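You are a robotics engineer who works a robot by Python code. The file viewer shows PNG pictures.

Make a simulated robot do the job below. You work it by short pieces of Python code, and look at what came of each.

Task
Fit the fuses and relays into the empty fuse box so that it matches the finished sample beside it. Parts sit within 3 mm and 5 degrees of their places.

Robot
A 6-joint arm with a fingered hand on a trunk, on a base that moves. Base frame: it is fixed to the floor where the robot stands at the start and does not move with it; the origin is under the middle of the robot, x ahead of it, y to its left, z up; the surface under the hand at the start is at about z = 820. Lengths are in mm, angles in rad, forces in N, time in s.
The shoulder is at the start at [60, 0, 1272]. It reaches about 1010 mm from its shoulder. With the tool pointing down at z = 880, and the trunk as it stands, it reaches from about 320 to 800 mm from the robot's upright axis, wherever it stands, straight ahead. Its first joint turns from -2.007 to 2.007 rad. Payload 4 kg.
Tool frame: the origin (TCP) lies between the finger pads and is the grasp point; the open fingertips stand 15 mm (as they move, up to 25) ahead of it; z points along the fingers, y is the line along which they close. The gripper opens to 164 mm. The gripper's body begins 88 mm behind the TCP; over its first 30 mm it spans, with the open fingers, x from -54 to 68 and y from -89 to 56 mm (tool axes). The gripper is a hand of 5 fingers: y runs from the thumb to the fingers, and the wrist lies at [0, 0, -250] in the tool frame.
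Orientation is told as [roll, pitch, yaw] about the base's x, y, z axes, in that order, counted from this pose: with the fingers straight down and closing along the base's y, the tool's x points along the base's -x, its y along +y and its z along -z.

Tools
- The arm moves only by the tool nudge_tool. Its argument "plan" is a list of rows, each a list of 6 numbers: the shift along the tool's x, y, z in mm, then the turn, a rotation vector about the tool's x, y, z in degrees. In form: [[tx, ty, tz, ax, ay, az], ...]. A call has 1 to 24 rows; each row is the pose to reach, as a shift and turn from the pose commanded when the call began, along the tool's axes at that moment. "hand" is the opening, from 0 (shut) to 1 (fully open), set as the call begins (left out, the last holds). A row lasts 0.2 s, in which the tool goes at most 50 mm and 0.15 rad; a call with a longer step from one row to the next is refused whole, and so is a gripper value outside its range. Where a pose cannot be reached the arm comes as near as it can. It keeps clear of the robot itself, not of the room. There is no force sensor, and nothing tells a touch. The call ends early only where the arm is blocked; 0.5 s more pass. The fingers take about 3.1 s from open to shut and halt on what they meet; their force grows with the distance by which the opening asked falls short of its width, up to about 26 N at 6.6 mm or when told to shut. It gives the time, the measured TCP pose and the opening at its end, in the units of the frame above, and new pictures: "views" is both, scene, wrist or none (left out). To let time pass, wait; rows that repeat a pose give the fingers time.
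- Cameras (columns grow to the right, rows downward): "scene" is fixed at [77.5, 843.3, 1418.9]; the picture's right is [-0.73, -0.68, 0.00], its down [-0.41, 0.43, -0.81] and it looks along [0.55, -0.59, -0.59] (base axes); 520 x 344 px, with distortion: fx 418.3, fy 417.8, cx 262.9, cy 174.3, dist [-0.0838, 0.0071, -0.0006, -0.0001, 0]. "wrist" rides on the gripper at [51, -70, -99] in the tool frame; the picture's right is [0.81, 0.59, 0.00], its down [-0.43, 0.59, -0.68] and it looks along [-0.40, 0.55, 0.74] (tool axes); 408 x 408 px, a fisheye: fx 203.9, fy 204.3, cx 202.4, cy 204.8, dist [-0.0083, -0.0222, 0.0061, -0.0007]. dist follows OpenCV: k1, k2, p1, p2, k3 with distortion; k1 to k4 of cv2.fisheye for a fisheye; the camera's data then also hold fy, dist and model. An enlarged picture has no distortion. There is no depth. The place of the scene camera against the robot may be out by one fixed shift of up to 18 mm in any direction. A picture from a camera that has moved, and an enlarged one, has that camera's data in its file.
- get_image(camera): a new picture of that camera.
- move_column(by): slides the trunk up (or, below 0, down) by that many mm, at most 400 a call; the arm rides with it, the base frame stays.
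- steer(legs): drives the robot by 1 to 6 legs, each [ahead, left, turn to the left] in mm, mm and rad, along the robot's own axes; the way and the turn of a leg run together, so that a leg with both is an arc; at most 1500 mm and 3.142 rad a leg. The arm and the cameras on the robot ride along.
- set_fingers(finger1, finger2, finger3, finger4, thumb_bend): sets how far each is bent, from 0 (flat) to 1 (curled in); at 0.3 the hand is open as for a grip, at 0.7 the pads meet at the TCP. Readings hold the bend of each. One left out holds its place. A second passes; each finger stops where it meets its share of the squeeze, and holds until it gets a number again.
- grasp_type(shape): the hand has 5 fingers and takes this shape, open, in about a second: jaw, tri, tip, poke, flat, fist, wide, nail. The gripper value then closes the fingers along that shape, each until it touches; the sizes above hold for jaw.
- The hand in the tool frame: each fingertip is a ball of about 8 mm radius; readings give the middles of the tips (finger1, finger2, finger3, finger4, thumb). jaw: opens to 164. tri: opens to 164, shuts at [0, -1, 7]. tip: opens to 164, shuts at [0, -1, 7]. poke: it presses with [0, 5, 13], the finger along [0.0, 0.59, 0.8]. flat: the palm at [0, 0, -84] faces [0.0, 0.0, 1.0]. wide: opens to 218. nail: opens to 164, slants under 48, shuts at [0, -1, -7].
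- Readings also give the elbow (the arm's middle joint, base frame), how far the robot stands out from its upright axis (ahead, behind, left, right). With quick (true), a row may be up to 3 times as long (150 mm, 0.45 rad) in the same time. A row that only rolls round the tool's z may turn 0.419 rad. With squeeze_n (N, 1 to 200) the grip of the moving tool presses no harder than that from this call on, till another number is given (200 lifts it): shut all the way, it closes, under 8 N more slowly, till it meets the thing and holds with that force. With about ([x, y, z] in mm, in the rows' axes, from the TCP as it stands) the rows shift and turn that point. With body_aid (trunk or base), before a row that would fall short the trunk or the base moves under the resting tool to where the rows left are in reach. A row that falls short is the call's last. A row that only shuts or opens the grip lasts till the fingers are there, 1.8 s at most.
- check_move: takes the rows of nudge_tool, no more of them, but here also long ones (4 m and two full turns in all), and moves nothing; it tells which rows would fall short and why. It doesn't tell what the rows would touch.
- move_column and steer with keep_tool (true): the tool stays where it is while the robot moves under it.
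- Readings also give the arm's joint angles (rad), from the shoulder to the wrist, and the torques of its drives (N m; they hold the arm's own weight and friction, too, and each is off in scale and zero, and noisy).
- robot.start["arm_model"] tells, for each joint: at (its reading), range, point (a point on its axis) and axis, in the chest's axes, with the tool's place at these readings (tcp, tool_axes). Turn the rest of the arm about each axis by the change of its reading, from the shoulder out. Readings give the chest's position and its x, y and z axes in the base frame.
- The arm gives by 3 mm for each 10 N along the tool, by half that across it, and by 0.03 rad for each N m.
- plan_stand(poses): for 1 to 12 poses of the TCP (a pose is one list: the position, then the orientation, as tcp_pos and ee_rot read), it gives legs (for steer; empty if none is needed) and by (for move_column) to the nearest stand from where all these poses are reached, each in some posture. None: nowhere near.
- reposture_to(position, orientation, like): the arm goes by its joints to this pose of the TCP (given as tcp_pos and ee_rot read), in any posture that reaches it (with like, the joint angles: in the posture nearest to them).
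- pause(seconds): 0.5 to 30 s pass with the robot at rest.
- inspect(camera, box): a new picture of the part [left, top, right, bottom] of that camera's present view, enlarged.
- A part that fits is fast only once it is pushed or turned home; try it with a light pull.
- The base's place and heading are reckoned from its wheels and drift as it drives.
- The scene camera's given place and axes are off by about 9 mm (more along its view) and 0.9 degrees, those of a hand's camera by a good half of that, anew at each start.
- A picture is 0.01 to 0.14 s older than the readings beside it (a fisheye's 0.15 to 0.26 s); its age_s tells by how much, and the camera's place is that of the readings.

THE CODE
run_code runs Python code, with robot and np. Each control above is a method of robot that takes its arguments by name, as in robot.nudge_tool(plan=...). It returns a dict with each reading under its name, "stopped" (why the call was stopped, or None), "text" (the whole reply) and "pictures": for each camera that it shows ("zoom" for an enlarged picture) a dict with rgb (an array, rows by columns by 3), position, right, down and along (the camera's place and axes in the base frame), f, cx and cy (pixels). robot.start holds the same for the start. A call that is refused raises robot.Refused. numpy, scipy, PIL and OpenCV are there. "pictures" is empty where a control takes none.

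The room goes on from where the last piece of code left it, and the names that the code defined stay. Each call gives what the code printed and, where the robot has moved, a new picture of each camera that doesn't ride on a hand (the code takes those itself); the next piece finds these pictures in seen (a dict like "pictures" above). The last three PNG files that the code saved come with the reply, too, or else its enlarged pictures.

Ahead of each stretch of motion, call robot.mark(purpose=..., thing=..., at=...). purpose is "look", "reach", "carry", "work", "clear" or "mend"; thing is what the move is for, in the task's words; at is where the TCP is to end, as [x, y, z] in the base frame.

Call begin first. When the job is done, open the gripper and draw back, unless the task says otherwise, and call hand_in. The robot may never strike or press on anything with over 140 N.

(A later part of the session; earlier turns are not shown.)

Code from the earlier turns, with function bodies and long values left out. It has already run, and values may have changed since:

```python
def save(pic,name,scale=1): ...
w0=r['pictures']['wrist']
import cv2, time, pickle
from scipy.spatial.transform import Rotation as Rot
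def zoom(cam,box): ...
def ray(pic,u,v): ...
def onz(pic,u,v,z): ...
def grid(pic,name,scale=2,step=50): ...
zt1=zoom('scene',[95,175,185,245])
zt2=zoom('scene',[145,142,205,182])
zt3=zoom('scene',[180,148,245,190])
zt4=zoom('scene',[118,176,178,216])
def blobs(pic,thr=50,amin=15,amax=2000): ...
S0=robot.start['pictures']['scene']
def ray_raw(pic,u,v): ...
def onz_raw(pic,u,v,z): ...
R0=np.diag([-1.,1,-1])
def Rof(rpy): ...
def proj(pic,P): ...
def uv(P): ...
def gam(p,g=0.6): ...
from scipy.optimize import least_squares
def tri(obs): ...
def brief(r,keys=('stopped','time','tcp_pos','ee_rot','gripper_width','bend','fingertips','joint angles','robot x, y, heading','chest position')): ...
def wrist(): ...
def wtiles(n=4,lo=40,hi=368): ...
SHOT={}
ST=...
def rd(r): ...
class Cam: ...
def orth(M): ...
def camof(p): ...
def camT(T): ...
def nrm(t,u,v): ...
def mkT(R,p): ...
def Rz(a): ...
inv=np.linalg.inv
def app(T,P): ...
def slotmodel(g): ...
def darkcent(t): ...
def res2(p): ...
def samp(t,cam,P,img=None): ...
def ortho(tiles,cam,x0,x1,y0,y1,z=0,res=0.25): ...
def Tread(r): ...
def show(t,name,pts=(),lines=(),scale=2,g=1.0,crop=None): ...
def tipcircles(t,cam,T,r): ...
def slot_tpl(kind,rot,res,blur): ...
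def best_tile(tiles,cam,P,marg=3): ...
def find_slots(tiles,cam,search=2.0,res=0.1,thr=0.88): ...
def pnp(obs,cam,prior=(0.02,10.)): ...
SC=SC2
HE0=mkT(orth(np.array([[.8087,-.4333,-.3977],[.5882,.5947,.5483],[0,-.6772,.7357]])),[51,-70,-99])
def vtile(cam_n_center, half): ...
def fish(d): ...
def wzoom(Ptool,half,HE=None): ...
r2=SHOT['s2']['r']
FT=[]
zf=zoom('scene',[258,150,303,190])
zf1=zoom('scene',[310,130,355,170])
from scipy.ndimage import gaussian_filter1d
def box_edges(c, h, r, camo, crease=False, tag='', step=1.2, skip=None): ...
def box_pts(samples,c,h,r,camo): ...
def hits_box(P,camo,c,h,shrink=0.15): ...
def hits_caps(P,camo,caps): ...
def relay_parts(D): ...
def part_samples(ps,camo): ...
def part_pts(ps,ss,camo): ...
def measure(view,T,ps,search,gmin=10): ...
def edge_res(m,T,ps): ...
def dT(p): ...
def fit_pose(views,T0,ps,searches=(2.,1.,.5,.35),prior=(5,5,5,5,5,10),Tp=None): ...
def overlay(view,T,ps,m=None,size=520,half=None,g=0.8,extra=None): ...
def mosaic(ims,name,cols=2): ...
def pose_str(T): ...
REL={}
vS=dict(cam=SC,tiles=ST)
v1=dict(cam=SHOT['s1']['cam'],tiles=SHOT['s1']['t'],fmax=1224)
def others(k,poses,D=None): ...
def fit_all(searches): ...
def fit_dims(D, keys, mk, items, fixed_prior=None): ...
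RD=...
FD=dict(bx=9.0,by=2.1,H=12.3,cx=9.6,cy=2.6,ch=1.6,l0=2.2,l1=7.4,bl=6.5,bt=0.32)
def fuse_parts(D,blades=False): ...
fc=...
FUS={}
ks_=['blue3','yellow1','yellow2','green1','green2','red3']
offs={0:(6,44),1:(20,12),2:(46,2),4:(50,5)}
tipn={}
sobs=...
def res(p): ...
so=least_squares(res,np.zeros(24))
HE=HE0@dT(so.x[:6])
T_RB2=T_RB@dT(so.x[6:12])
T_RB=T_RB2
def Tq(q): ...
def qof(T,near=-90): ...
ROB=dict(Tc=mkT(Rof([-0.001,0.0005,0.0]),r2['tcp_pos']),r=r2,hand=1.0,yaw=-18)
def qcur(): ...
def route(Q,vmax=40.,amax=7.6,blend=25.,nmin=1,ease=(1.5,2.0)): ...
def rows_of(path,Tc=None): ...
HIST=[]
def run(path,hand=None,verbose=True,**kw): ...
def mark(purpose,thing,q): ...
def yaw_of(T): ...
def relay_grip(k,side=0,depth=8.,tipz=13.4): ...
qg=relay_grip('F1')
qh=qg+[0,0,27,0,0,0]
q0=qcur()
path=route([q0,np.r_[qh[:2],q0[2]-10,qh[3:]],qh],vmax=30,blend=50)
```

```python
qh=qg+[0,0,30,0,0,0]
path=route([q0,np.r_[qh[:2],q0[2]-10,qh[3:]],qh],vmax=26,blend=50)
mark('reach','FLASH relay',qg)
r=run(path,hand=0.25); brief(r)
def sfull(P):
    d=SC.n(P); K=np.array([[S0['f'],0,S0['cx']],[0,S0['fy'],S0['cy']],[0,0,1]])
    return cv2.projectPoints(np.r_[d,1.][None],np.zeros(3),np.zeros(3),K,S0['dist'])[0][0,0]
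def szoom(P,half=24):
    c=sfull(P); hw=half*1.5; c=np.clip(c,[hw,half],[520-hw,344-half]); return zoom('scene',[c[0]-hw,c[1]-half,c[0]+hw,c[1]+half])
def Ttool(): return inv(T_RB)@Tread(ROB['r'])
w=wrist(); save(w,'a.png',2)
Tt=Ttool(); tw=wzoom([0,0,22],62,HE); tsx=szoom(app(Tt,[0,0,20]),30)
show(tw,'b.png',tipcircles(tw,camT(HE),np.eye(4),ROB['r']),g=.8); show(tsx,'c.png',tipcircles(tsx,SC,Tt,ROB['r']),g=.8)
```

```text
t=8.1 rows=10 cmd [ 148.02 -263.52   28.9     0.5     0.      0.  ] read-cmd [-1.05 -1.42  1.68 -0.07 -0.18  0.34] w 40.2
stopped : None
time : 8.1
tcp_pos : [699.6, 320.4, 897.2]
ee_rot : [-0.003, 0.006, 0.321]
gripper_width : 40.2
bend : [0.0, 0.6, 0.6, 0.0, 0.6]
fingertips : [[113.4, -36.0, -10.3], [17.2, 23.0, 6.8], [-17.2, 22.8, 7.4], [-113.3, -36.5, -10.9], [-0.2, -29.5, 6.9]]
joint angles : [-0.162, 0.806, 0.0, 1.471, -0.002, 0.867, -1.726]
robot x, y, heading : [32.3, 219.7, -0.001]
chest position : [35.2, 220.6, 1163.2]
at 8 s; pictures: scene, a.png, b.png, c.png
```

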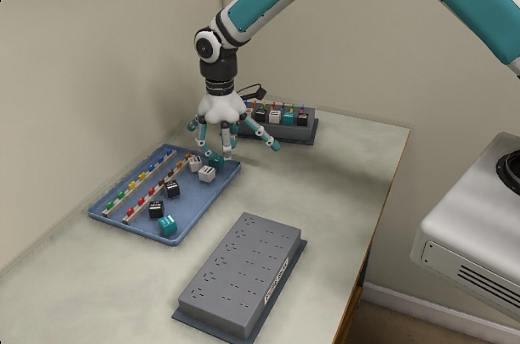

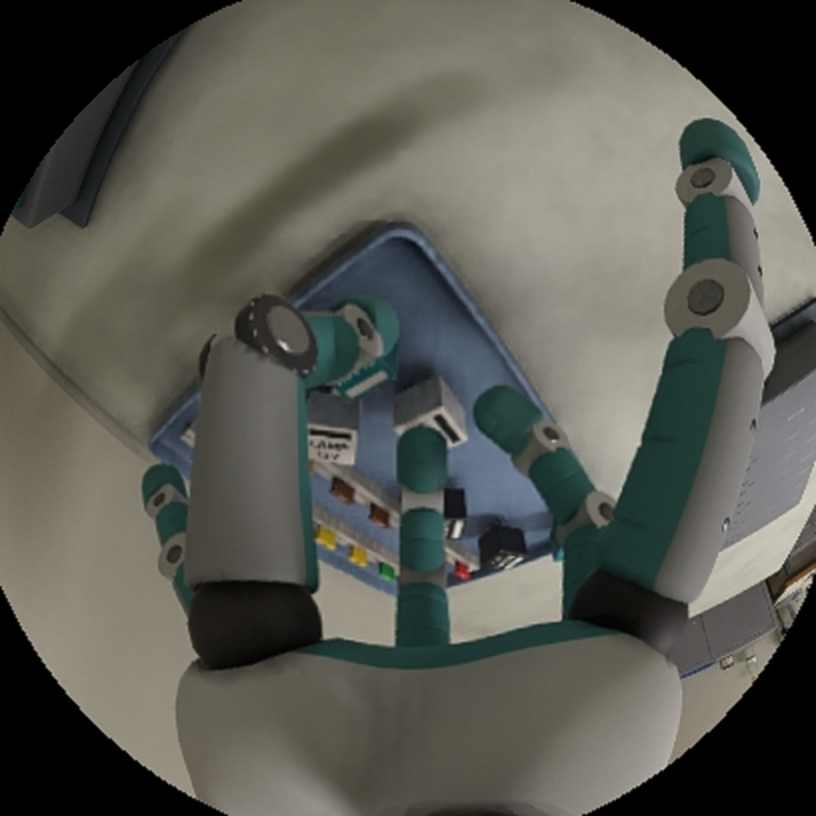

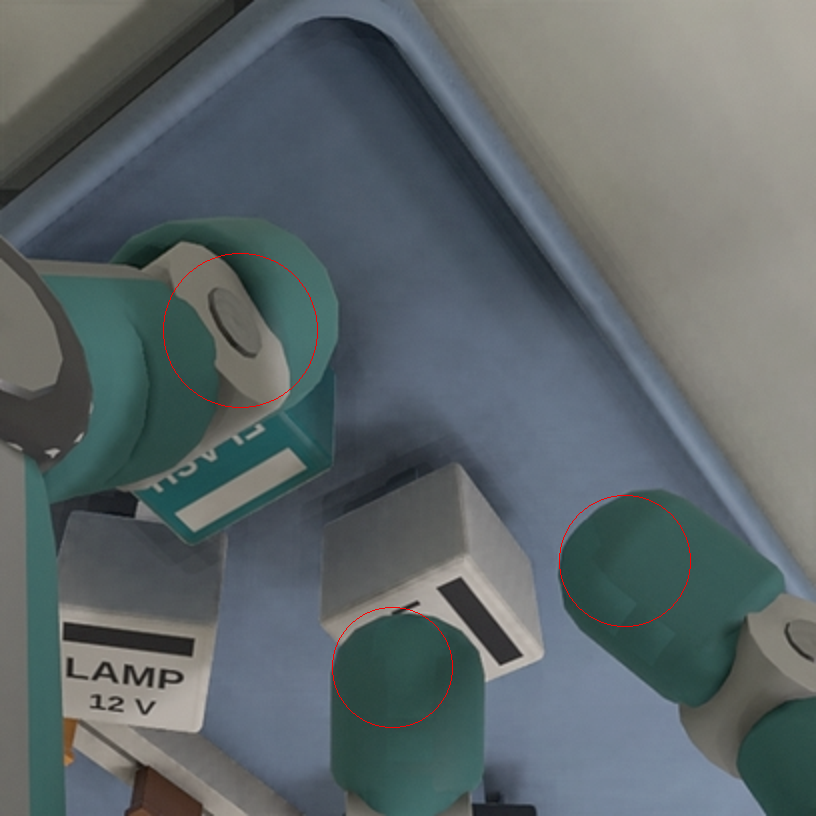

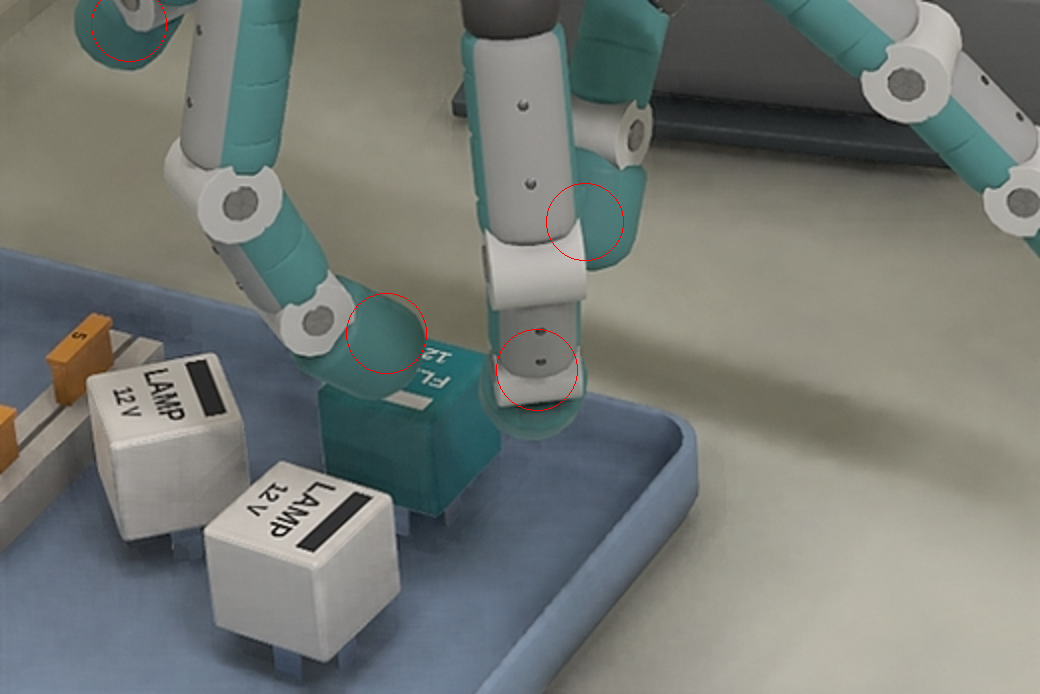

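```python
r3=ROB['r']; Tt=Ttool()
W3=[tw]+[wzoom(r3['fingertips'][i],33,HE) for i in (1,2,4)]+[wzoom(app(inv(Tt),app(REL[k],[0,0,15])),33,HE) for k in ('F1','L1','L2','M2')]+[wzoom(app(inv(Tt),app(FUS[k],[0,0,6])),30,HE) for k in ('brown1','red1','green1','yellow1')]+[zoom('wrist',[345,170,408,290]),zoom('wrist',[320,45,400,125])]
S3=[tsx,szoom(app(Tt,[-10,20,0]),22),szoom(app(Tt,[5,0,0]),22),szoom(app(Tt,[105,-35,-20]),22)]
SHOT['s3']=dict(r=r3,w=w,t=W3,sh=S3)
c3=camT(Tt@HE); v3=dict(cam=c3,tiles=W3,fmax=1224)
mosaic([overlay(v3,REL[k],relay_parts(RD),size=400) for k in ('F1','L1','L2','M2')]+[overlay(v3,FUS[k],fuse_parts(FD),size=400) for k in ('brown1','brown2','red1','green1','yellow1')],'a.png',3)
grid(gam(S3[1],.8),'b.png'); mosaic([np.array(show(t,None,scale=1.3,g=.7)) for t in W3[1:4]+W3[-1:]],'c.png')
```

```text
at 8 s; pictures: a.png, b.png, c.png
```

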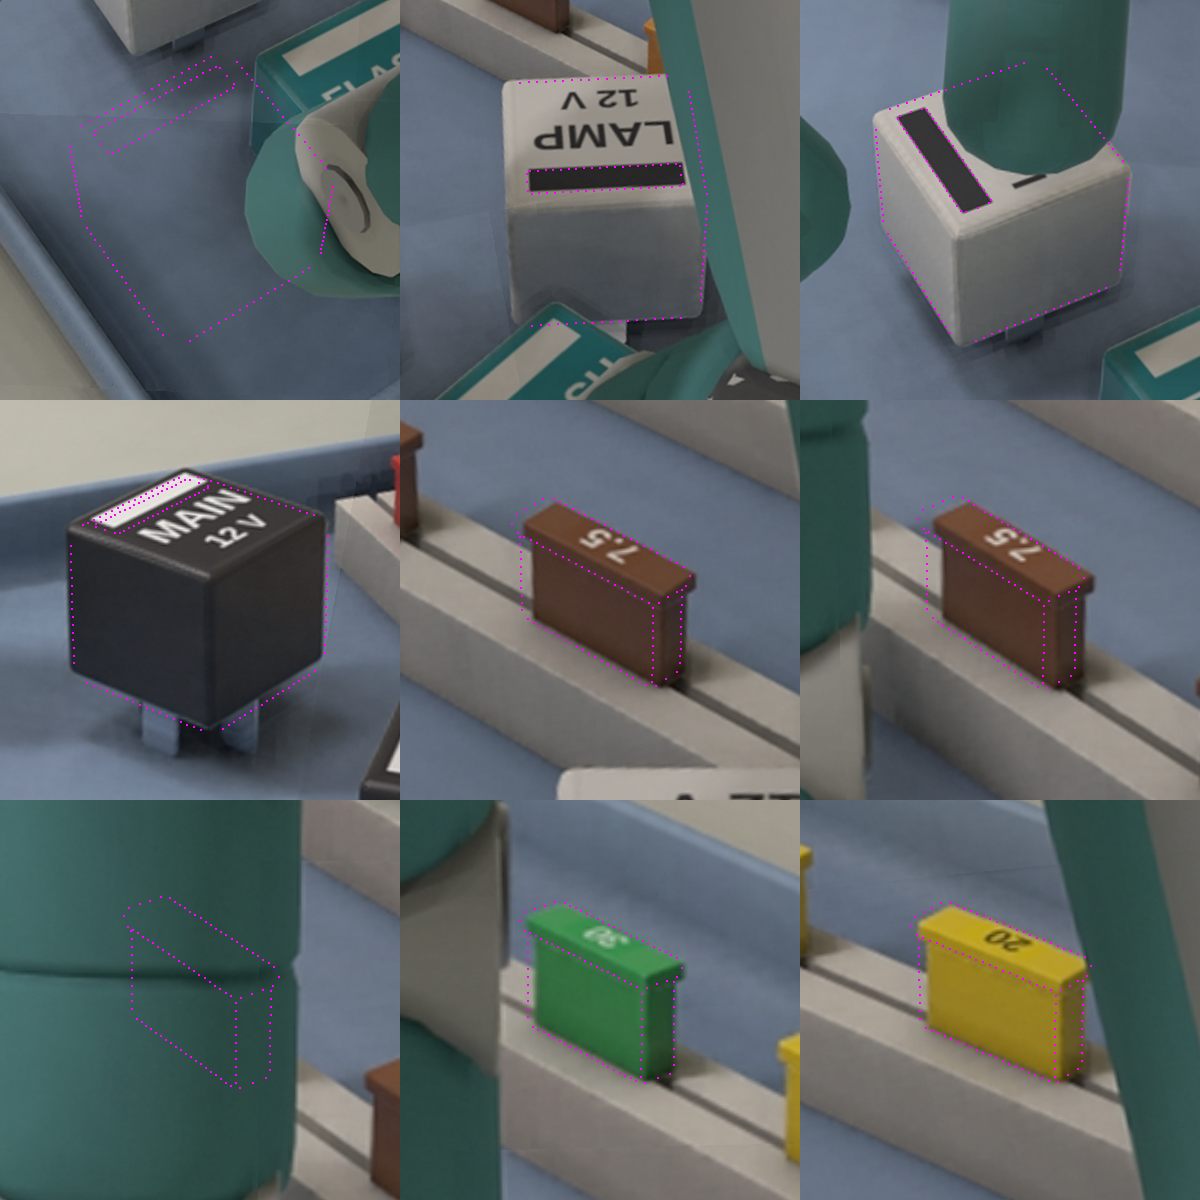

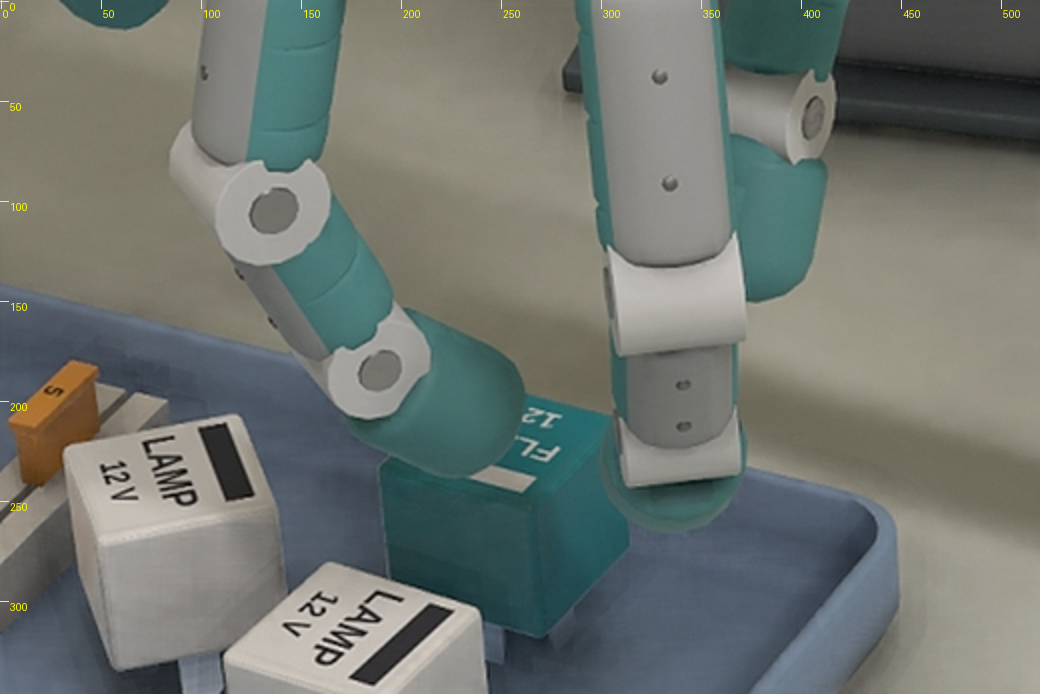

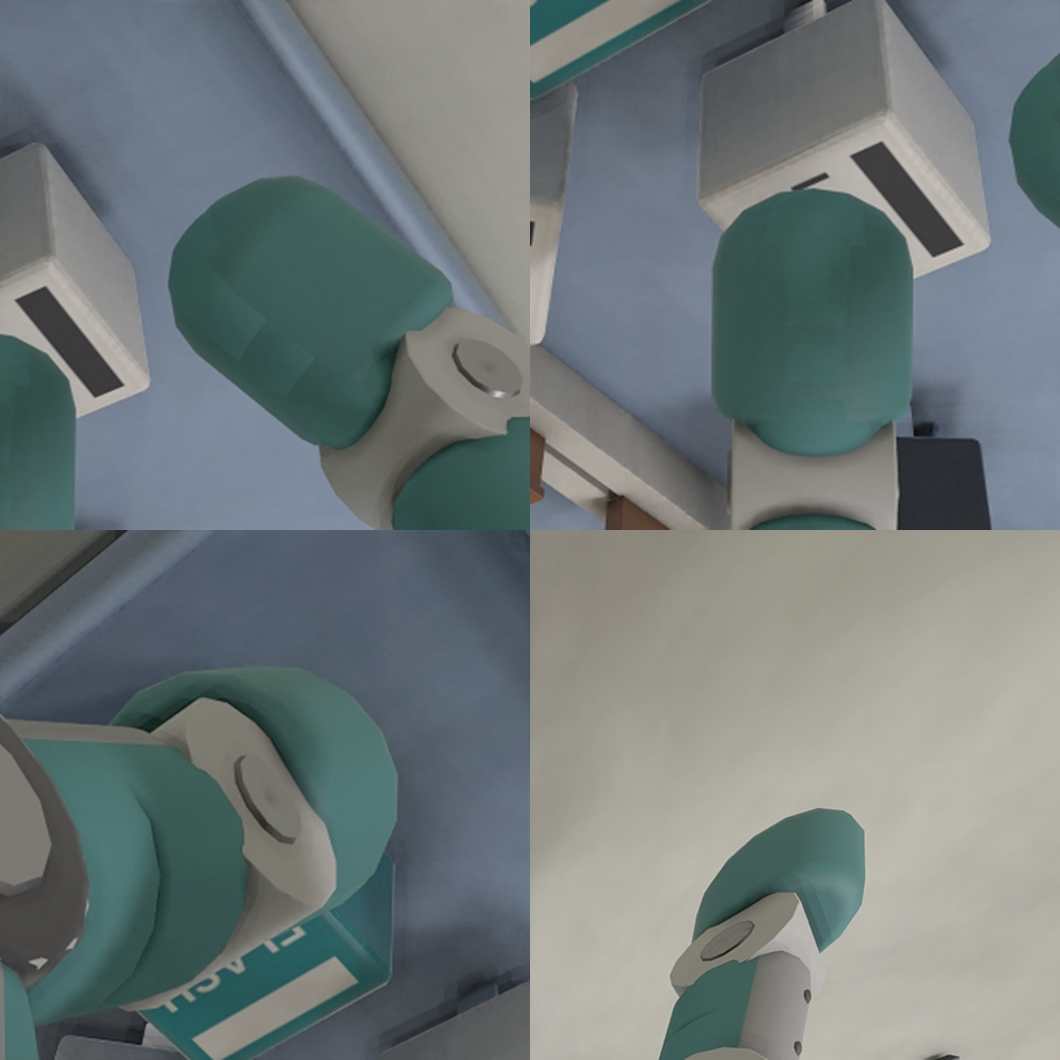

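```python
STn=[zoom('scene',b) for b in ([145,142,205,182],[180,148,245,190],[118,176,178,216],[95,185,160,228],[120,160,185,203],[138,195,198,240],[150,170,210,210])]
A=SC.onz(nrm(S3[1],272,318),-31.8); T=REL['F1'].copy(); print(A)
T[:3,3]=A-T[:3,:3]@np.array([13.6,13.6,0]); print(pose_str(T))
vS3=dict(cam=SC,tiles=STn+S3)
mosaic([overlay(vS3,T,relay_parts(RD),size=400),overlay(v3,T,relay_parts(RD),size=400)]+[overlay(vS3,REL[k],relay_parts(RD),size=400) for k in ('L1','L2','M1','M2','F2')]+[overlay(vS3,FUS[k],fuse_parts(FD),size=400) for k in('blue1','green2')],'a.png',3)
mosaic([ST[1]['rgb'],STn[1]['rgb']],'b.png')
F1new=T
ob=find_slots([zoom('scene',[215,215,285,262]),zoom('scene',[180,272,250,319])],SC); c,e,_=pnp(ob,SC); print(len(ob),e,c.o-SC.o)
```

```text
[ 165.07657529 -256.96891885  -31.8       ]
p=[ 178.79 -270.45  -31.8 ] yaw=90.50 pitch=-0.00 roll=-0.00
37 0.7693024341219096 [-0.19903173  0.35691587 -0.38882722]
at 8 s; pictures: a.png, b.png
```

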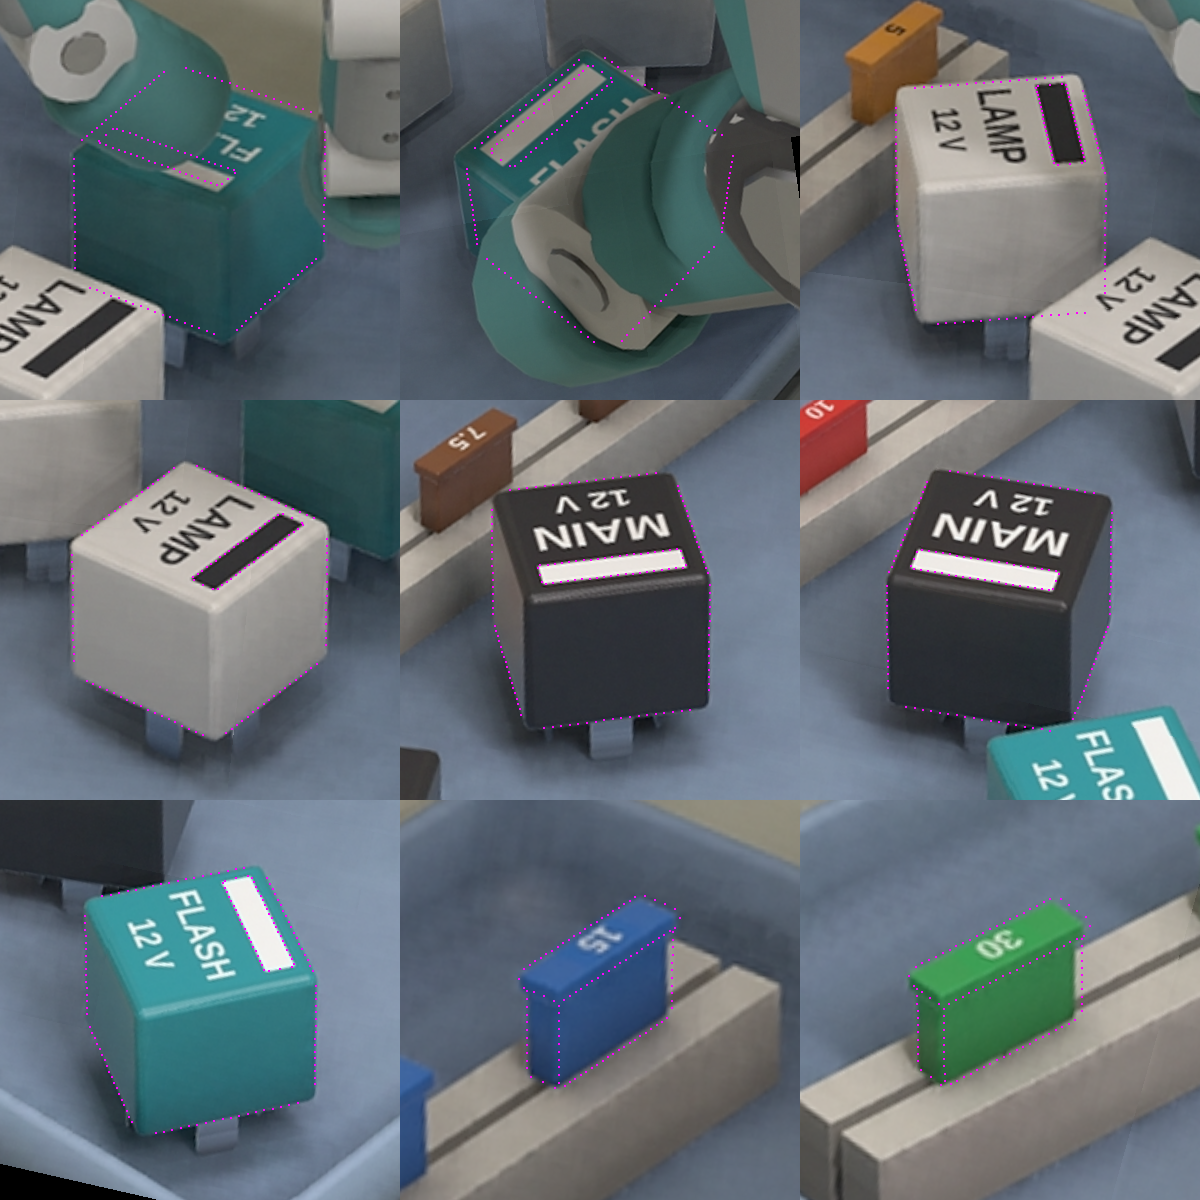

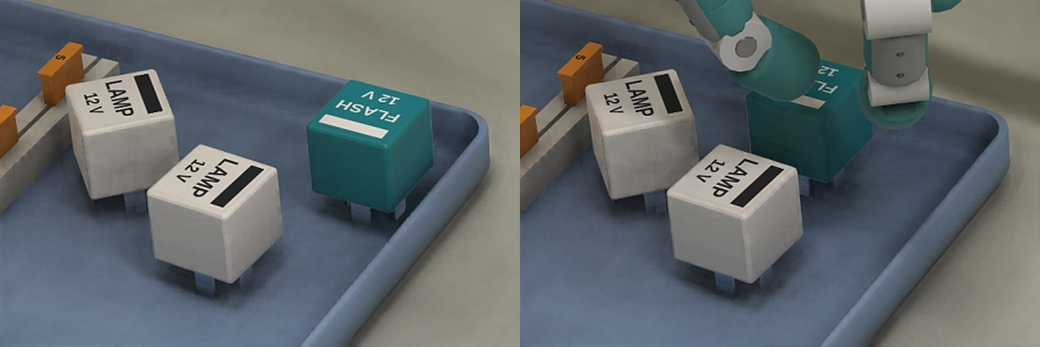

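```python
AZ=np.radians([-18,54,126,198,-90])
def ideal_tips(r):
    t=np.array(r['fingertips']); out=t.copy()
    for i in range(5):
        rr=t[i,0]*np.cos(AZ[i])+t[i,1]*np.sin(AZ[i]); out[i,:2]=rr*np.array([np.cos(AZ[i]),np.sin(AZ[i])])
    return out
def finger_caps(tips,Tt,grow=1.5):
    caps=[]
    for i in range(5):
        e=np.array([np.cos(AZ[i]),np.sin(AZ[i]),0]); rr=tips[i]@e; z=np.array([0,0,1.])
        a=np.radians(np.interp(rr,[8,28,90,119],[66,58,0,-35]) if i!=4 else np.interp(rr,[8,28,90],[40,30,0]))
        d=-np.sin(a)*e+np.cos(a)*z; j3=tips[i]-17*d; base=40*e-82*z
        v=j3-base; L=np.linalg.norm(v); L1,L2=52,30; x=np.clip((L*L+L1*L1-L2*L2)/(2*L),0,L1); n=np.cross(np.cross(z,e),v/L); n*=np.sign(n@e)
        j2=base+v/L*x+n*np.sqrt(max(L1*L1-x*x,0))
        dors=np.cos(a)*e+np.sin(a)*z
        caps+=[(app(Tt,tips[i]-1.5*d+dors),app(Tt,j3+dors),10+grow),(app(Tt,j3),app(Tt,j2),10+grow),(app(Tt,j2),app(Tt,base),11+grow)]
    return caps
def fit_cam(view,objs,searches=(1.5,.8,.5),prior=(.4,2.),slots=None):
    cam0=view['cam']; cam=cam0
    for s in searches:
        ms=[measure(dict(view,cam=cam,boxes=view.get('boxes',[])+[(T2,p2[0]['c'],p2[0]['h']) for T2,p2 in objs if T2 is not T]),T,ps,s) for T,ps in objs]
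        def f(p):
            c=camT(cam.T()@dT(p)); E=inv(cam0.T())@c.T()
            return np.concatenate([edge_res(dict(m,cam=c),T,ps)/2 for m,(T,ps) in zip(ms,objs)]+[E[:3,3]/prior[1],Rot.from_matrix(E[:3,:3]).as_rotvec(degrees=True)/prior[0]])
        so=least_squares(f,np.zeros(6),loss='cauchy',f_scale=max(1,2*s),x_scale=0.1); cam=camT(cam.T()@dT(so.x))
    return cam,ms,np.linalg.pinv(so.jac.T@so.jac)
caps3=finger_caps(ideal_tips(r3),Tt); v3['caps']=caps3; vS3['caps']=caps3
REL['F1']=F1new
objs=[(REL[k],relay_parts(RD)) for k in('L1','L2','M2')]
c3n,ms,cv_=fit_cam(dict(v3,boxes=[(F1new,(0,0,12.5),(15,15,13))]),objs); print(c3n.o-c3.o,np.round(np.sqrt(np.diag(cv_)),2),[m['ok'].sum() for m in ms])
v3['cam']=c3n
REL['F1'],inf=fit_pose([dict(vS3,boxes=others('F1',REL)),v3],F1new,relay_parts(RD),searches=(2.5,1.5,.8,.5),prior=(5,5,.1,.01,.01,10)); print(pose_str(REL['F1']),inf['n'],inf['inl'])
mosaic([overlay(vS3,REL['F1'],relay_parts(RD),inf['ms'][0],size=400),overlay(v3,REL['F1'],relay_parts(RD),inf['ms'][1],size=400)]+[overlay(v3,T,ps,m,size=400) for (T,ps),m in zip(objs,ms)],'a.png',3)
```

```text
[-0.15220354  1.46351029 -1.23090199] [0.22 0.12 0.21 0.03 0.07 0.06] [np.int64(14), np.int64(121), np.int64(150)]
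p=[ 177.97 -269.03  -31.71] yaw=89.64 pitch=0.00 roll=-0.00 [79, 86] [59, 83]
at 8 s; pictures: a.png
```

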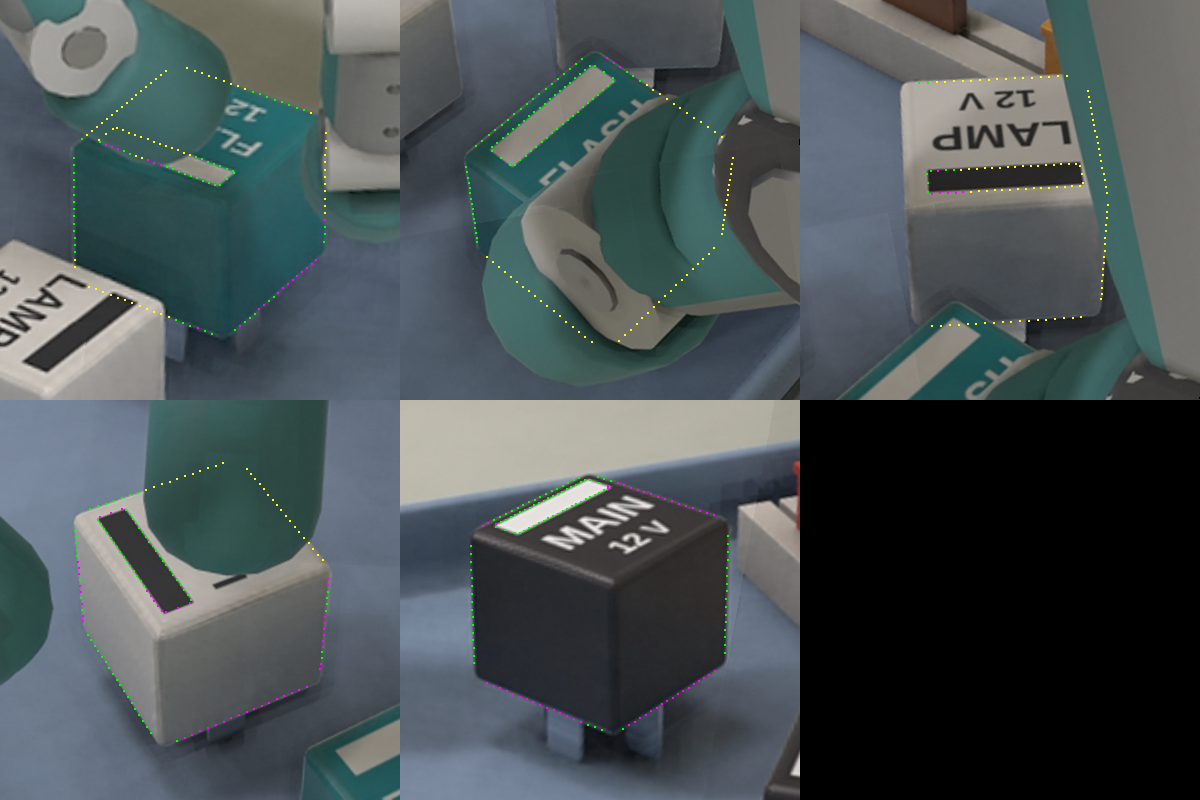

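```python
SH=dict(Rv=10.3,e=8.,pw=2.3,dend=8.,dd=1.5,k=1.0)
th=np.linspace(0,2*np.pi,72,endpoint=False); ph=np.linspace(0,np.pi/2,14)
def shell(i,rr,zz,a,S):
    e=np.array([np.cos(AZ[i]),np.sin(AZ[i]),0]); z=np.array([0,0,1.]); l=np.cross(z,e); a=np.radians(a)
    d=-np.sin(a)*e+np.cos(a)*z; n=np.cos(a)*e+np.sin(a)*z; C=rr*e+zz*z+S['dd']*n
    rho=np.r_[S['Rv'],S['Rv']*np.abs(np.cos(ph))**(2/S['pw'])]; s=np.r_[-11,S['dend']-S['e']+S['e']*np.sin(ph)**(2/S['pw'])]
    P=C+s[:,None,None]*d+rho[:,None,None]*(np.cos(th)[None,:,None]*n*S['k']+np.sin(th)[None,:,None]*l)
    return P.reshape(-1,3),np.repeat(s,len(th))
from scipy.spatial import ConvexHull
def shell_measure(t,cam,P,s,search):
    n0=cam.n(P); hull=ConvexHull(n0).vertices; pts=n0[hull]; out=[]; dist=np.mean((P-cam.o)@cam.R[:,2]); mmpp=dist/t['f']
    im=(255*(t['rgb']/255.)**0.8).astype(np.float32)
    seg=np.roll(pts,-1,0)-pts; Ls=np.linalg.norm(seg,axis=1); cum=np.r_[0,np.cumsum(Ls)]
    for u in np.arange(0,cum[-1],1.0/dist):
        j=np.searchsorted(cum,u,'right')-1; fr=(u-cum[j])/Ls[j]; a,b=hull[j],hull[(j+1)%len(hull)]
        if s[a]*(1-fr)+s[b]*fr<-9: continue
        tn=seg[j]/Ls[j]; nn=np.array([tn[1],-tn[0]]); c0=pts[j]+fr*seg[j]; c=c0*t['f']+[t['cx'],t['cy']]
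        if c.min()<10 or c[0]>im.shape[1]-10 or c[1]>im.shape[0]-10: continue
        K=int(search/mmpp/.5)+6; ss=np.arange(-K,K+1)*.5; xy=(c+ss[:,None,None]*nn+np.arange(-1,2)[None,:,None]*tn).astype(np.float32)
        pr=cv2.remap(im,xy[...,0],xy[...,1],cv2.INTER_LINEAR,borderMode=cv2.BORDER_REPLICATE).mean(1)
        teal=(pr[:,1]-pr[:,0])/(pr.sum(1)+1)-0.8*np.maximum(pr[:,2]-pr[:,1],0)/(pr.sum(1)+1)*2
        g=-gaussian_filter1d(teal,2.,order=1); i=5+g[5:-5].argmax()
        if teal[max(0,i-8)]<0.08 or teal[min(len(g)-1,i+8)]>0.05: continue
        out.append((a,b,fr,nn,c0+nn*ss[i]/t['f'],dist))
    return out
t2_=ideal_tips(r2); t3_=ideal_tips(r3)
# (shot, finger, angle key, [(cam key,tile)])
items=[('s2',0,'a008',[('w',FT[0]),('s',zf1)]),('s2',1,'a03',[('w',FT[1]),('s',zf)]),('s2',2,'a03',[('w',FT[2]),('s',SHOT['s2']['sh'][1])]),('s2',4,'t03',[('w',FT[3]),('s',zf1)]),
       ('s3',0,'a0',[('w',W3[-1]),('s',S3[3])]),('s3',1,'a06',[('w',W3[1]),('s',S3[1])]),('s3',2,'a06',[('w',W3[2]),('s',S3[1])]),('s3',4,'t06',[('w',W3[3]),('s',S3[1])]),('s3',3,'a0',[('s',S3[0])])]
AK=['a008','a03','t03','a0','a06','t06']; A0=np.array([-30,0,0,-35,58,25.]); SK=list(SH)
camW={'s2':SHOT['s2']['cam'],'s3':c3n}; tipsS={'s2':t2_,'s3':t3_}
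x=np.zeros(6+12+6+6+2*len(items)); HEb=HE.copy()
def unpack(x):
    H=HEb@dT(x[:6]); cw={k:camW[k].T()@dT(x[6+6*j:12+6*j]) for j,k in enumerate(('s2','s3'))}
    S={k:SH[k]+x[18+j] for j,k in enumerate(SK)}; A=dict(zip(AK,A0+x[24:30])); o=[]
    for j,(k,i,ak,vs) in enumerate(items):
        P,s=shell(i,np.hypot(*tipsS[k][i,:2])+x[30+2*j],(7. if i in(1,2,4) else tipsS[k][i,2])+x[31+2*j],A[ak],S)
        for ck,t in vs: o.append((t,camT(H) if ck=='w' else camT(H@inv(cw[k])@SC.T()),P,s))
    return H,cw,S,A,o
for search in (3,2,1.2,.8):
    MS=[shell_measure(t,c,P,s,search) for t,c,P,s in unpack(x)[4]]
    def f(x):
        H,cw,S,A,o=unpack(x); out=[]
        for (t,c,P,s),m in zip(o,MS):
            if not m: continue
            a,b,fr,nn,nm,di=map(np.array,zip(*m)); n=c.n(P[a])*(1-fr[:,None])+c.n(P[b])*fr[:,None]; out.append(((n-nm)*nn).sum(1)*di/0.4)
        for j,k in enumerate(('s2','s3')):
            out+=[x[6+6*j:9+6*j]/.5,x[9+6*j:12+6*j]/.12]
            Tt_=cw[k]@inv(H); out.append(Rot.from_matrix((inv(T_RB)@Tread(SHOT[k]['r']))[:3,:3].T@Tt_[:3,:3]).as_rotvec(degrees=True)/[.15,.15,.4])
        return np.concatenate(out+[x[18:24]/[1,2,.5,2,1.5,.1],x[24:30]/15,x[30:]/.35])
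    so=least_squares(f,x,loss='soft_l1',f_scale=1.5,x_scale=0.3); x=so.x
H,cw,S,A,o=unpack(x); sd=np.sqrt(np.diag(np.linalg.pinv(so.jac.T@so.jac)))
print(np.round(H[:3,3],2),np.round(x[:18],2),np.round(sd[:6],2)); print({k:round(v,2) for k,v in S.items()},np.round(sd[18:24],2)); print({k:round(v,1) for k,v in A.items()}); print(np.round(x[30:],2),np.std(so.fun),[len(m) for m in MS])
ims=[]
for (t,c,P,s),m in zip(o,MS):
    px=c.px(t,P); hp=px[ConvexHull(px).vertices]; cc=hp.mean(0); hw=np.ptp(hp,axis=0).max()*.7
    im=show(t,None,[tuple(q[4]*t['f']+[t['cx'],t['cy']]) for q in m],[(hp[j],hp[j-1]) for j in range(len(hp))],scale=130/hw,g=.7,crop=[cc[0]-hw,cc[1]-hw,cc[0]+hw,cc[1]+hw]); ims.append(np.array(im.resize((260,260))))
mosaic(ims,'a.png',5)
```

```text
[  49.49  -78.82 -102.49] [-1.09 -0.97 -0.78 -0.02 -0.09 -0.14 -0.35 -0.06 -0.67 -0.18  0.08 -0.13
 -0.03  0.26 -0.69  0.08  0.1  -0.11] [0.25 0.35 0.29 0.11 0.1  0.08]
{'Rv': np.float64(10.24), 'e': np.float64(9.26), 'pw': np.float64(2.17), 'dend': np.float64(8.02), 'dd': np.float64(1.83), 'k': np.float64(1.0)} [0.04 0.39 0.11 0.38 0.18 0.01]
{'a008': np.float64(-33.9), 'a03': np.float64(-10.0), 't03': np.float64(-7.4), 'a0': np.float64(-37.0), 'a06': np.float64(46.4), 't06': np.float64(29.9)}
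[-0.79  0.68  0.02  0.06  0.96  0.11  0.84  0.07 -0.36 -0.76 -0.74 -0.04
 -0.37 -0.05  0.49  0.07 -0.26 -0.23] 0.5307873556398595 [7, 47, 32, 47, 46, 39, 39, 36, 57, 47, 48, 20, 47, 20, 27, 21, 31]
at 8 s; pictures: a.png
```

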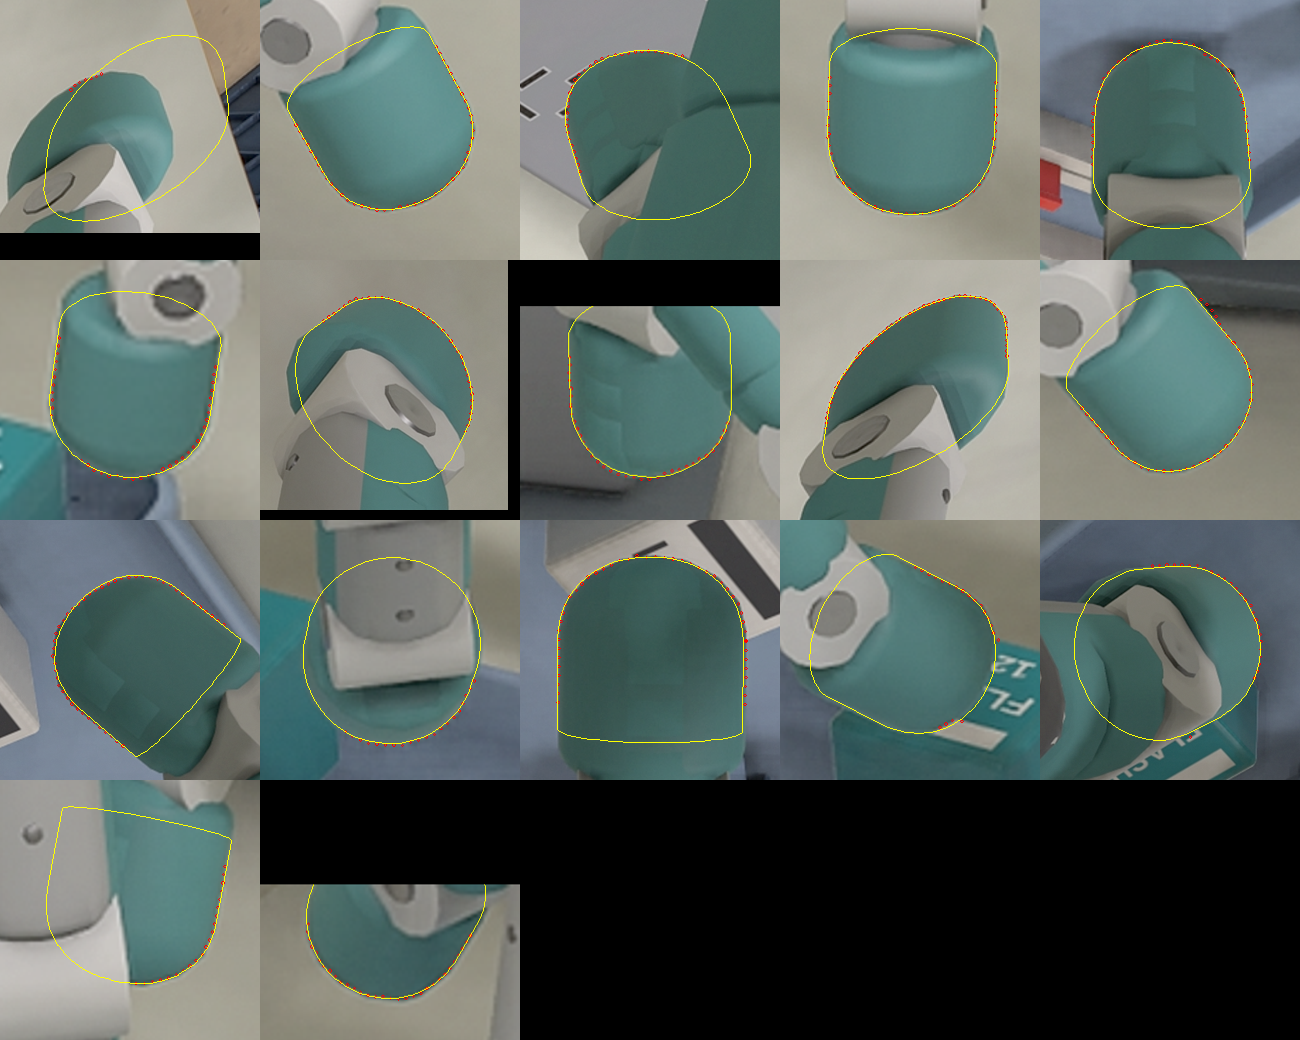

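```python
HE=H.copy(); SHELL=dict(S)
CAL=[]  # (camera pose in box frame, reading, commanded pose)
for k in('s2','s3'): print(k,np.round(qof(cw[k]@inv(HE),0),2),np.round(qof(inv(T_RB)@Tread(SHOT[k]['r']),0),2))
Tt3=cw['s3']@inv(HE); Tt2=cw['s2']@inv(HE)
def disc(t,cam,px,i,side,w=8.3):
    e=np.array([np.cos(AZ[i]),np.sin(AZ[i]),0]); l=np.cross([0,0,1.],e); d=cam.ray(nrm(t,*px)); s=np.sign((cam.o)@l) if side is None else side
    P=cam.o+d*(s*w-cam.o@l)/(d@l); return np.round([P@e,P[2]],1)
sc3=camT(inv(Tt3)@SC.T()); sc2=camT(inv(Tt2)@SC.T()); cH=camT(HE)
print('f3 mid',disc(S3[1],sc3,(137,105.5),2,None,9.3),'dist',disc(S3[1],sc3,(190,185),2,None))
print('f2 dist (wrist)',disc(W3[1],cH,(487/1.3,368/1.3),1,None))
print('thumb dist',disc(W3[3],cH,(272/1.3,267/1.3),4,None),disc(S3[1],sc3,(406.5,59),4,None))
print('f1 flat mid',disc(S3[0],sc3,(452.5,42.5),0,None,9.3),disc(S3[0],sc3,(512,100.5),0,None),disc(W3[-1],cH,(198/1.3,410/1.3),0,None))
t=SHOT['s2']['sh'][1]; print('f3 open',disc(t,sc2,(161,111),2,None,9.3),disc(t,sc2,(142.5,160.5),2,None),'base',disc(t,sc2,(202,32),2,None,0), 'f1 base',disc(t,sc2,(365,43),0,None,0))
def wraw(px):
    n=cv2.fisheye.undistortPoints(np.array([[px]],float),np.array([[w0['f'],0,w0['cx']],[0,w0['fy'],w0['cy']],[0,0,1]]),w0['dist'])[0,0]; return n
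ut=dict(f=1,cx=0,cy=0)
print('thumb mid',disc(ut,cH,wraw((143,164)),4,None,10),'open',disc(ut,cH,wraw((111,148)),4,None,10),'f2 mid',disc(ut,cH,wraw((302,255)),1,None,9.3))
print('thumb base edge',disc(ut,cH,wraw((127,293)),4,None,0))
# tray rim and rails
for nme,t,px,z in (('rim',zt3,(488,140),-29),('rim',zt3,(440,107),-29),('rim',zt2,(190,16),-29),('rim',zt1,(420,325),-29),('rim',zt1,(2,180),-29),('rail',zt2,(274,75),-30),('rail',zt2,(432,114),-30),('rail',zt1,(174,220),-30),('rail',zt1,(202,229),-30),('rail',zt1,(72,186),-30),('rail',zt1,(97,194),-30)): print(nme,np.round(SC.onz(nrm(t,*px),z),1))
```

```text
s2 [-1.1290e+01 -2.2928e+02  8.8390e+01 -1.7800e+01  8.0000e-02  4.0000e-02] [-1.1020e+01 -2.3052e+02  8.7760e+01 -1.7910e+01 -1.0000e-01  8.0000e-02]
s3 [ 146.59 -262.35   29.93    0.43   -0.34    0.29] [ 1.4697e+02 -2.6494e+02  3.0580e+01  4.2000e-01 -1.8000e-01  3.4000e-01]
f3 mid [ 57.6 -40. ] dist [44.4 -8.5]
f2 dist (wrist) [44.1 -8.2]
thumb dist [ 40.1 -11.5] [ 40.1 -12. ]
f1 flat mid [ 82.6 -53.8] [105.2 -28.3] [105.2 -28. ]
f3 open [ 74.5 -46.3] [ 86.1 -14.2] base [ 48.7 -88.2] f1 base [ 45.5 -85.8]
thumb mid [ 61.7 -40.9] open [ 74.7 -47.4] f2 mid [ 56.2 -38.9]
thumb base edge [ 47.9 -81.6]
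rim [ 124.3 -295.4  -29. ]
rim [ 146.2 -305.1  -29. ]
rim [ 348.8 -301.   -29. ]
rim [125.9  -8.  -29. ]
rim [342.7  -4.8 -29. ]
rail [ 306.9 -285.1  -30. ]
rail [ 251.9 -286.7  -30. ]
rail [258.  -16.5 -30. ]
rail [243.5 -17.1 -30. ]
rail [313.1 -15.2 -30. ]
rail [299.5 -15.7 -30. ]
at 8 s; pictures: none, as the robot has not moved
```

```python
FK={'f':dict(r=[8,28.5,90,119],a=[62,46,-10,-37],m=[(50,-34),(57,-39.5),(74.5,-46.5),(82.6,-53.8)]),'t':dict(r=[8,28.5,90],a=[44,31,-8],m=[(55,-37),(61,-40.5),(74.7,-47.4)])}
def finger_caps(tips,Tt,grow=1.0,shellm=True):
    caps=[]
    for i in range(5):
        e=np.array([np.cos(AZ[i]),np.sin(AZ[i]),0]); rr=tips[i]@e; z=np.array([0,0,1.]); K=FK['t' if i==4 else 'f']
        a=np.radians(np.interp(rr,K['r'],K['a'])); d=-np.sin(a)*e+np.cos(a)*z; n=np.cos(a)*e+np.sin(a)*z
        j3=tips[i]-21.8*d; m=np.array(K['m']); j2=np.interp(rr,K['r'],m[:,0])*e+np.interp(rr,K['r'],m[:,1])*z; base=46*e-86*z
        caps+=[(app(Tt,tips[i]-2*d+1.8*n),app(Tt,j3+3*d+1.8*n),10.2+grow) if shellm else (app(Tt,tips[i]),app(Tt,j3),8+grow),(app(Tt,j3),app(Tt,j2),9+grow),(app(Tt,j2),app(Tt,base),10.5+grow)]
    return caps
def tips_of(rr):
    t=np.array([[rr*np.cos(a),rr*np.sin(a),7] for a in AZ]); t[0]=[113.3,-36.5,-10.5]; t[3]=[-113.3,-36.5,-10.5]; return t
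def sdf(P,T,c,h):
    d=np.abs(app(inv(T),P)-np.array(c))-np.array(h); return np.linalg.norm(np.maximum(d,0),axis=1)+np.minimum(d.max(1),0)
Ttray=mkT(Rz(1.3),[236,-153,0])
STATIC={'rail1':(mkT(Rz(1.3),[255.3,-152,0]),(0,0,-36.5),(7.2,136,6.5)),'rail2':(mkT(Rz(1.3),[310.3,-150.7,0]),(0,0,-36.5),(7.2,136,6.5)),
 'rimA':(Ttray,(-113,0,-37),(2.5,152,8)),'rimB':(Ttray,(113,0,-37),(2.5,152,8)),'rimC':(Ttray,(0,-152,-37),(113,2.5,8)),'rimD':(Ttray,(0,152,-37),(113,2.5,8)),
 'box':(np.eye(4),(-39,0,-23),(61,118,23)),'table':(np.eye(4),(0,0,-93),(900,900,50))}
def obstacles(skip=()):
    o=dict(STATIC)
    for k,T in REL.items(): o[k]=(T,(0,0,12.5),(14,14,12.5))
    for k,T in FUS.items(): o[k]=(T,(0,0,6.1),(9.5,2.6,6.1))
    return {k:v for k,v in o.items() if k not in skip}
def clearance(q,rr,skip=(),shellm=True,held=None,top=3):
    Tt=Tq(q); P=[];Rr=[]
    for A,B,r_ in finger_caps(tips_of(rr),Tt,0,shellm):
        for s in np.linspace(0,1,8): P.append(A+s*(B-A)); Rr.append(r_)
    if held is not None:
        for p in app(Tt,held): P.append(p); Rr.append(0)
    P=np.array(P); Rr=np.array(Rr)
    return sorted([(round(float((sdf(P,*v)-Rr).min()),1),k) for k,v in obstacles(skip).items()])[:top]
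RB=app(inv(T_RB),np.array([32.3,219.7,0]))
def q7of(q):
    h=np.degrees(np.arctan2(q[1]-RB[1],q[0]-RB[0])); return h-q[3]-90
def relay_grip(k,side=0,depth=7.):
    T=REL[k]; psi=yaw_of(T)-90+side; h=np.degrees(np.arctan2(T[1,3]-RB[1],T[0,3]-RB[0])); psi+=360*np.round((h-90-psi)/360)
    p=T[:3,3]+Rz(psi)@np.array([0,2.3,0]); p[2]=T[2,3]+25.3-depth+7
    return np.r_[p,psi,0,0]
for k in REL:
    for side in(0,90,180,-90):
        q=relay_grip(k,side); print(k,side,'psi %.0f q7 %.0f'%(q[3],q7of(q)),clearance(q,28,(k,)))
```

```text
L1 0 psi -226 q7 129 [(-2.5, 'F1'), (4.6, 'L2'), (5.6, 'orange2')]
L1 90 psi -136 q7 39 [(-0.8, 'L2'), (0.9, 'orange1'), (1.2, 'orange2')]
L1 180 psi -46 q7 -51 [(-6.4, 'F1'), (-4.7, 'orange2'), (6.2, 'rail1')]
L1 -90 psi 44 q7 -141 [(-9.2, 'L2'), (7.0, 'orange1'), (10.5, 'rail1')]
L2 0 psi -273 q7 178 [(0.8, 'L1'), (7.1, 'M1'), (13.0, 'rimA')]
L2 90 psi -183 q7 88 [(-6.4, 'F1'), (1.1, 'L1'), (19.5, 'table')]
L2 180 psi -93 q7 -2 [(-11.5, 'L1'), (8.6, 'F1'), (13.6, 'rimA')]
L2 -90 psi -3 q7 -92 [(-4.7, 'F1'), (18.7, 'L1'), (19.5, 'table')]
F1 0 psi -0 q7 -99 [(-8.9, 'L1'), (-4.5, 'L2'), (7.4, 'rimC')]
F1 90 psi -270 q7 171 [(1.9, 'L1'), (3.5, 'M1'), (10.6, 'L2')]
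F1 180 psi -180 q7 81 [(-5.0, 'L2'), (7.0, 'rimC'), (11.0, 'L1')]
F1 -90 psi -90 q7 -9 [(-11.6, 'L1'), (12.2, 'rimC'), (16.9, 'rimA')]
M1 0 psi 52 q7 -141 [(1.6, 'M2'), (5.8, 'F1'), (6.4, 'brown2')]
M1 90 psi -218 q7 129 [(3.5, 'F2'), (10.7, 'red1'), (13.1, 'rail1')]
M1 180 psi -128 q7 39 [(-2.1, 'brown2'), (6.0, 'red1'), (6.5, 'rail1')]
M1 -90 psi -38 q7 -51 [(-2.0, 'red1'), (6.6, 'rail1'), (7.3, 'M2')]
M2 0 psi 30 q7 -113 [(-7.7, 'F2'), (13.6, 'M1'), (15.2, 'green2')]
M2 90 psi -240 q7 157 [(-2.7, 'F2'), (12.3, 'red3'), (14.9, 'rail1')]
M2 180 psi -150 q7 67 [(3.9, 'F2'), (4.9, 'M1'), (6.5, 'red2')]
M2 -90 psi -60 q7 -23 [(3.5, 'red2'), (9.4, 'rail1'), (12.4, 'red3')]
F2 0 psi -210 q7 130 [(5.3, 'rimA'), (6.8, 'rimD'), (17.6, 'red2')]
F2 90 psi -120 q7 40 [(6.2, 'M2'), (7.2, 'rimA'), (11.9, 'rimD')]
F2 180 psi -30 q7 -50 [(5.3, 'rimD'), (6.5, 'M1'), (7.2, 'box')]
F2 -90 psi 60 q7 -140 [(-2.9, 'M2'), (5.3, 'rimA'), (5.3, 'rimD')]
at 8 s; pictures: none, as the robot has not moved
```

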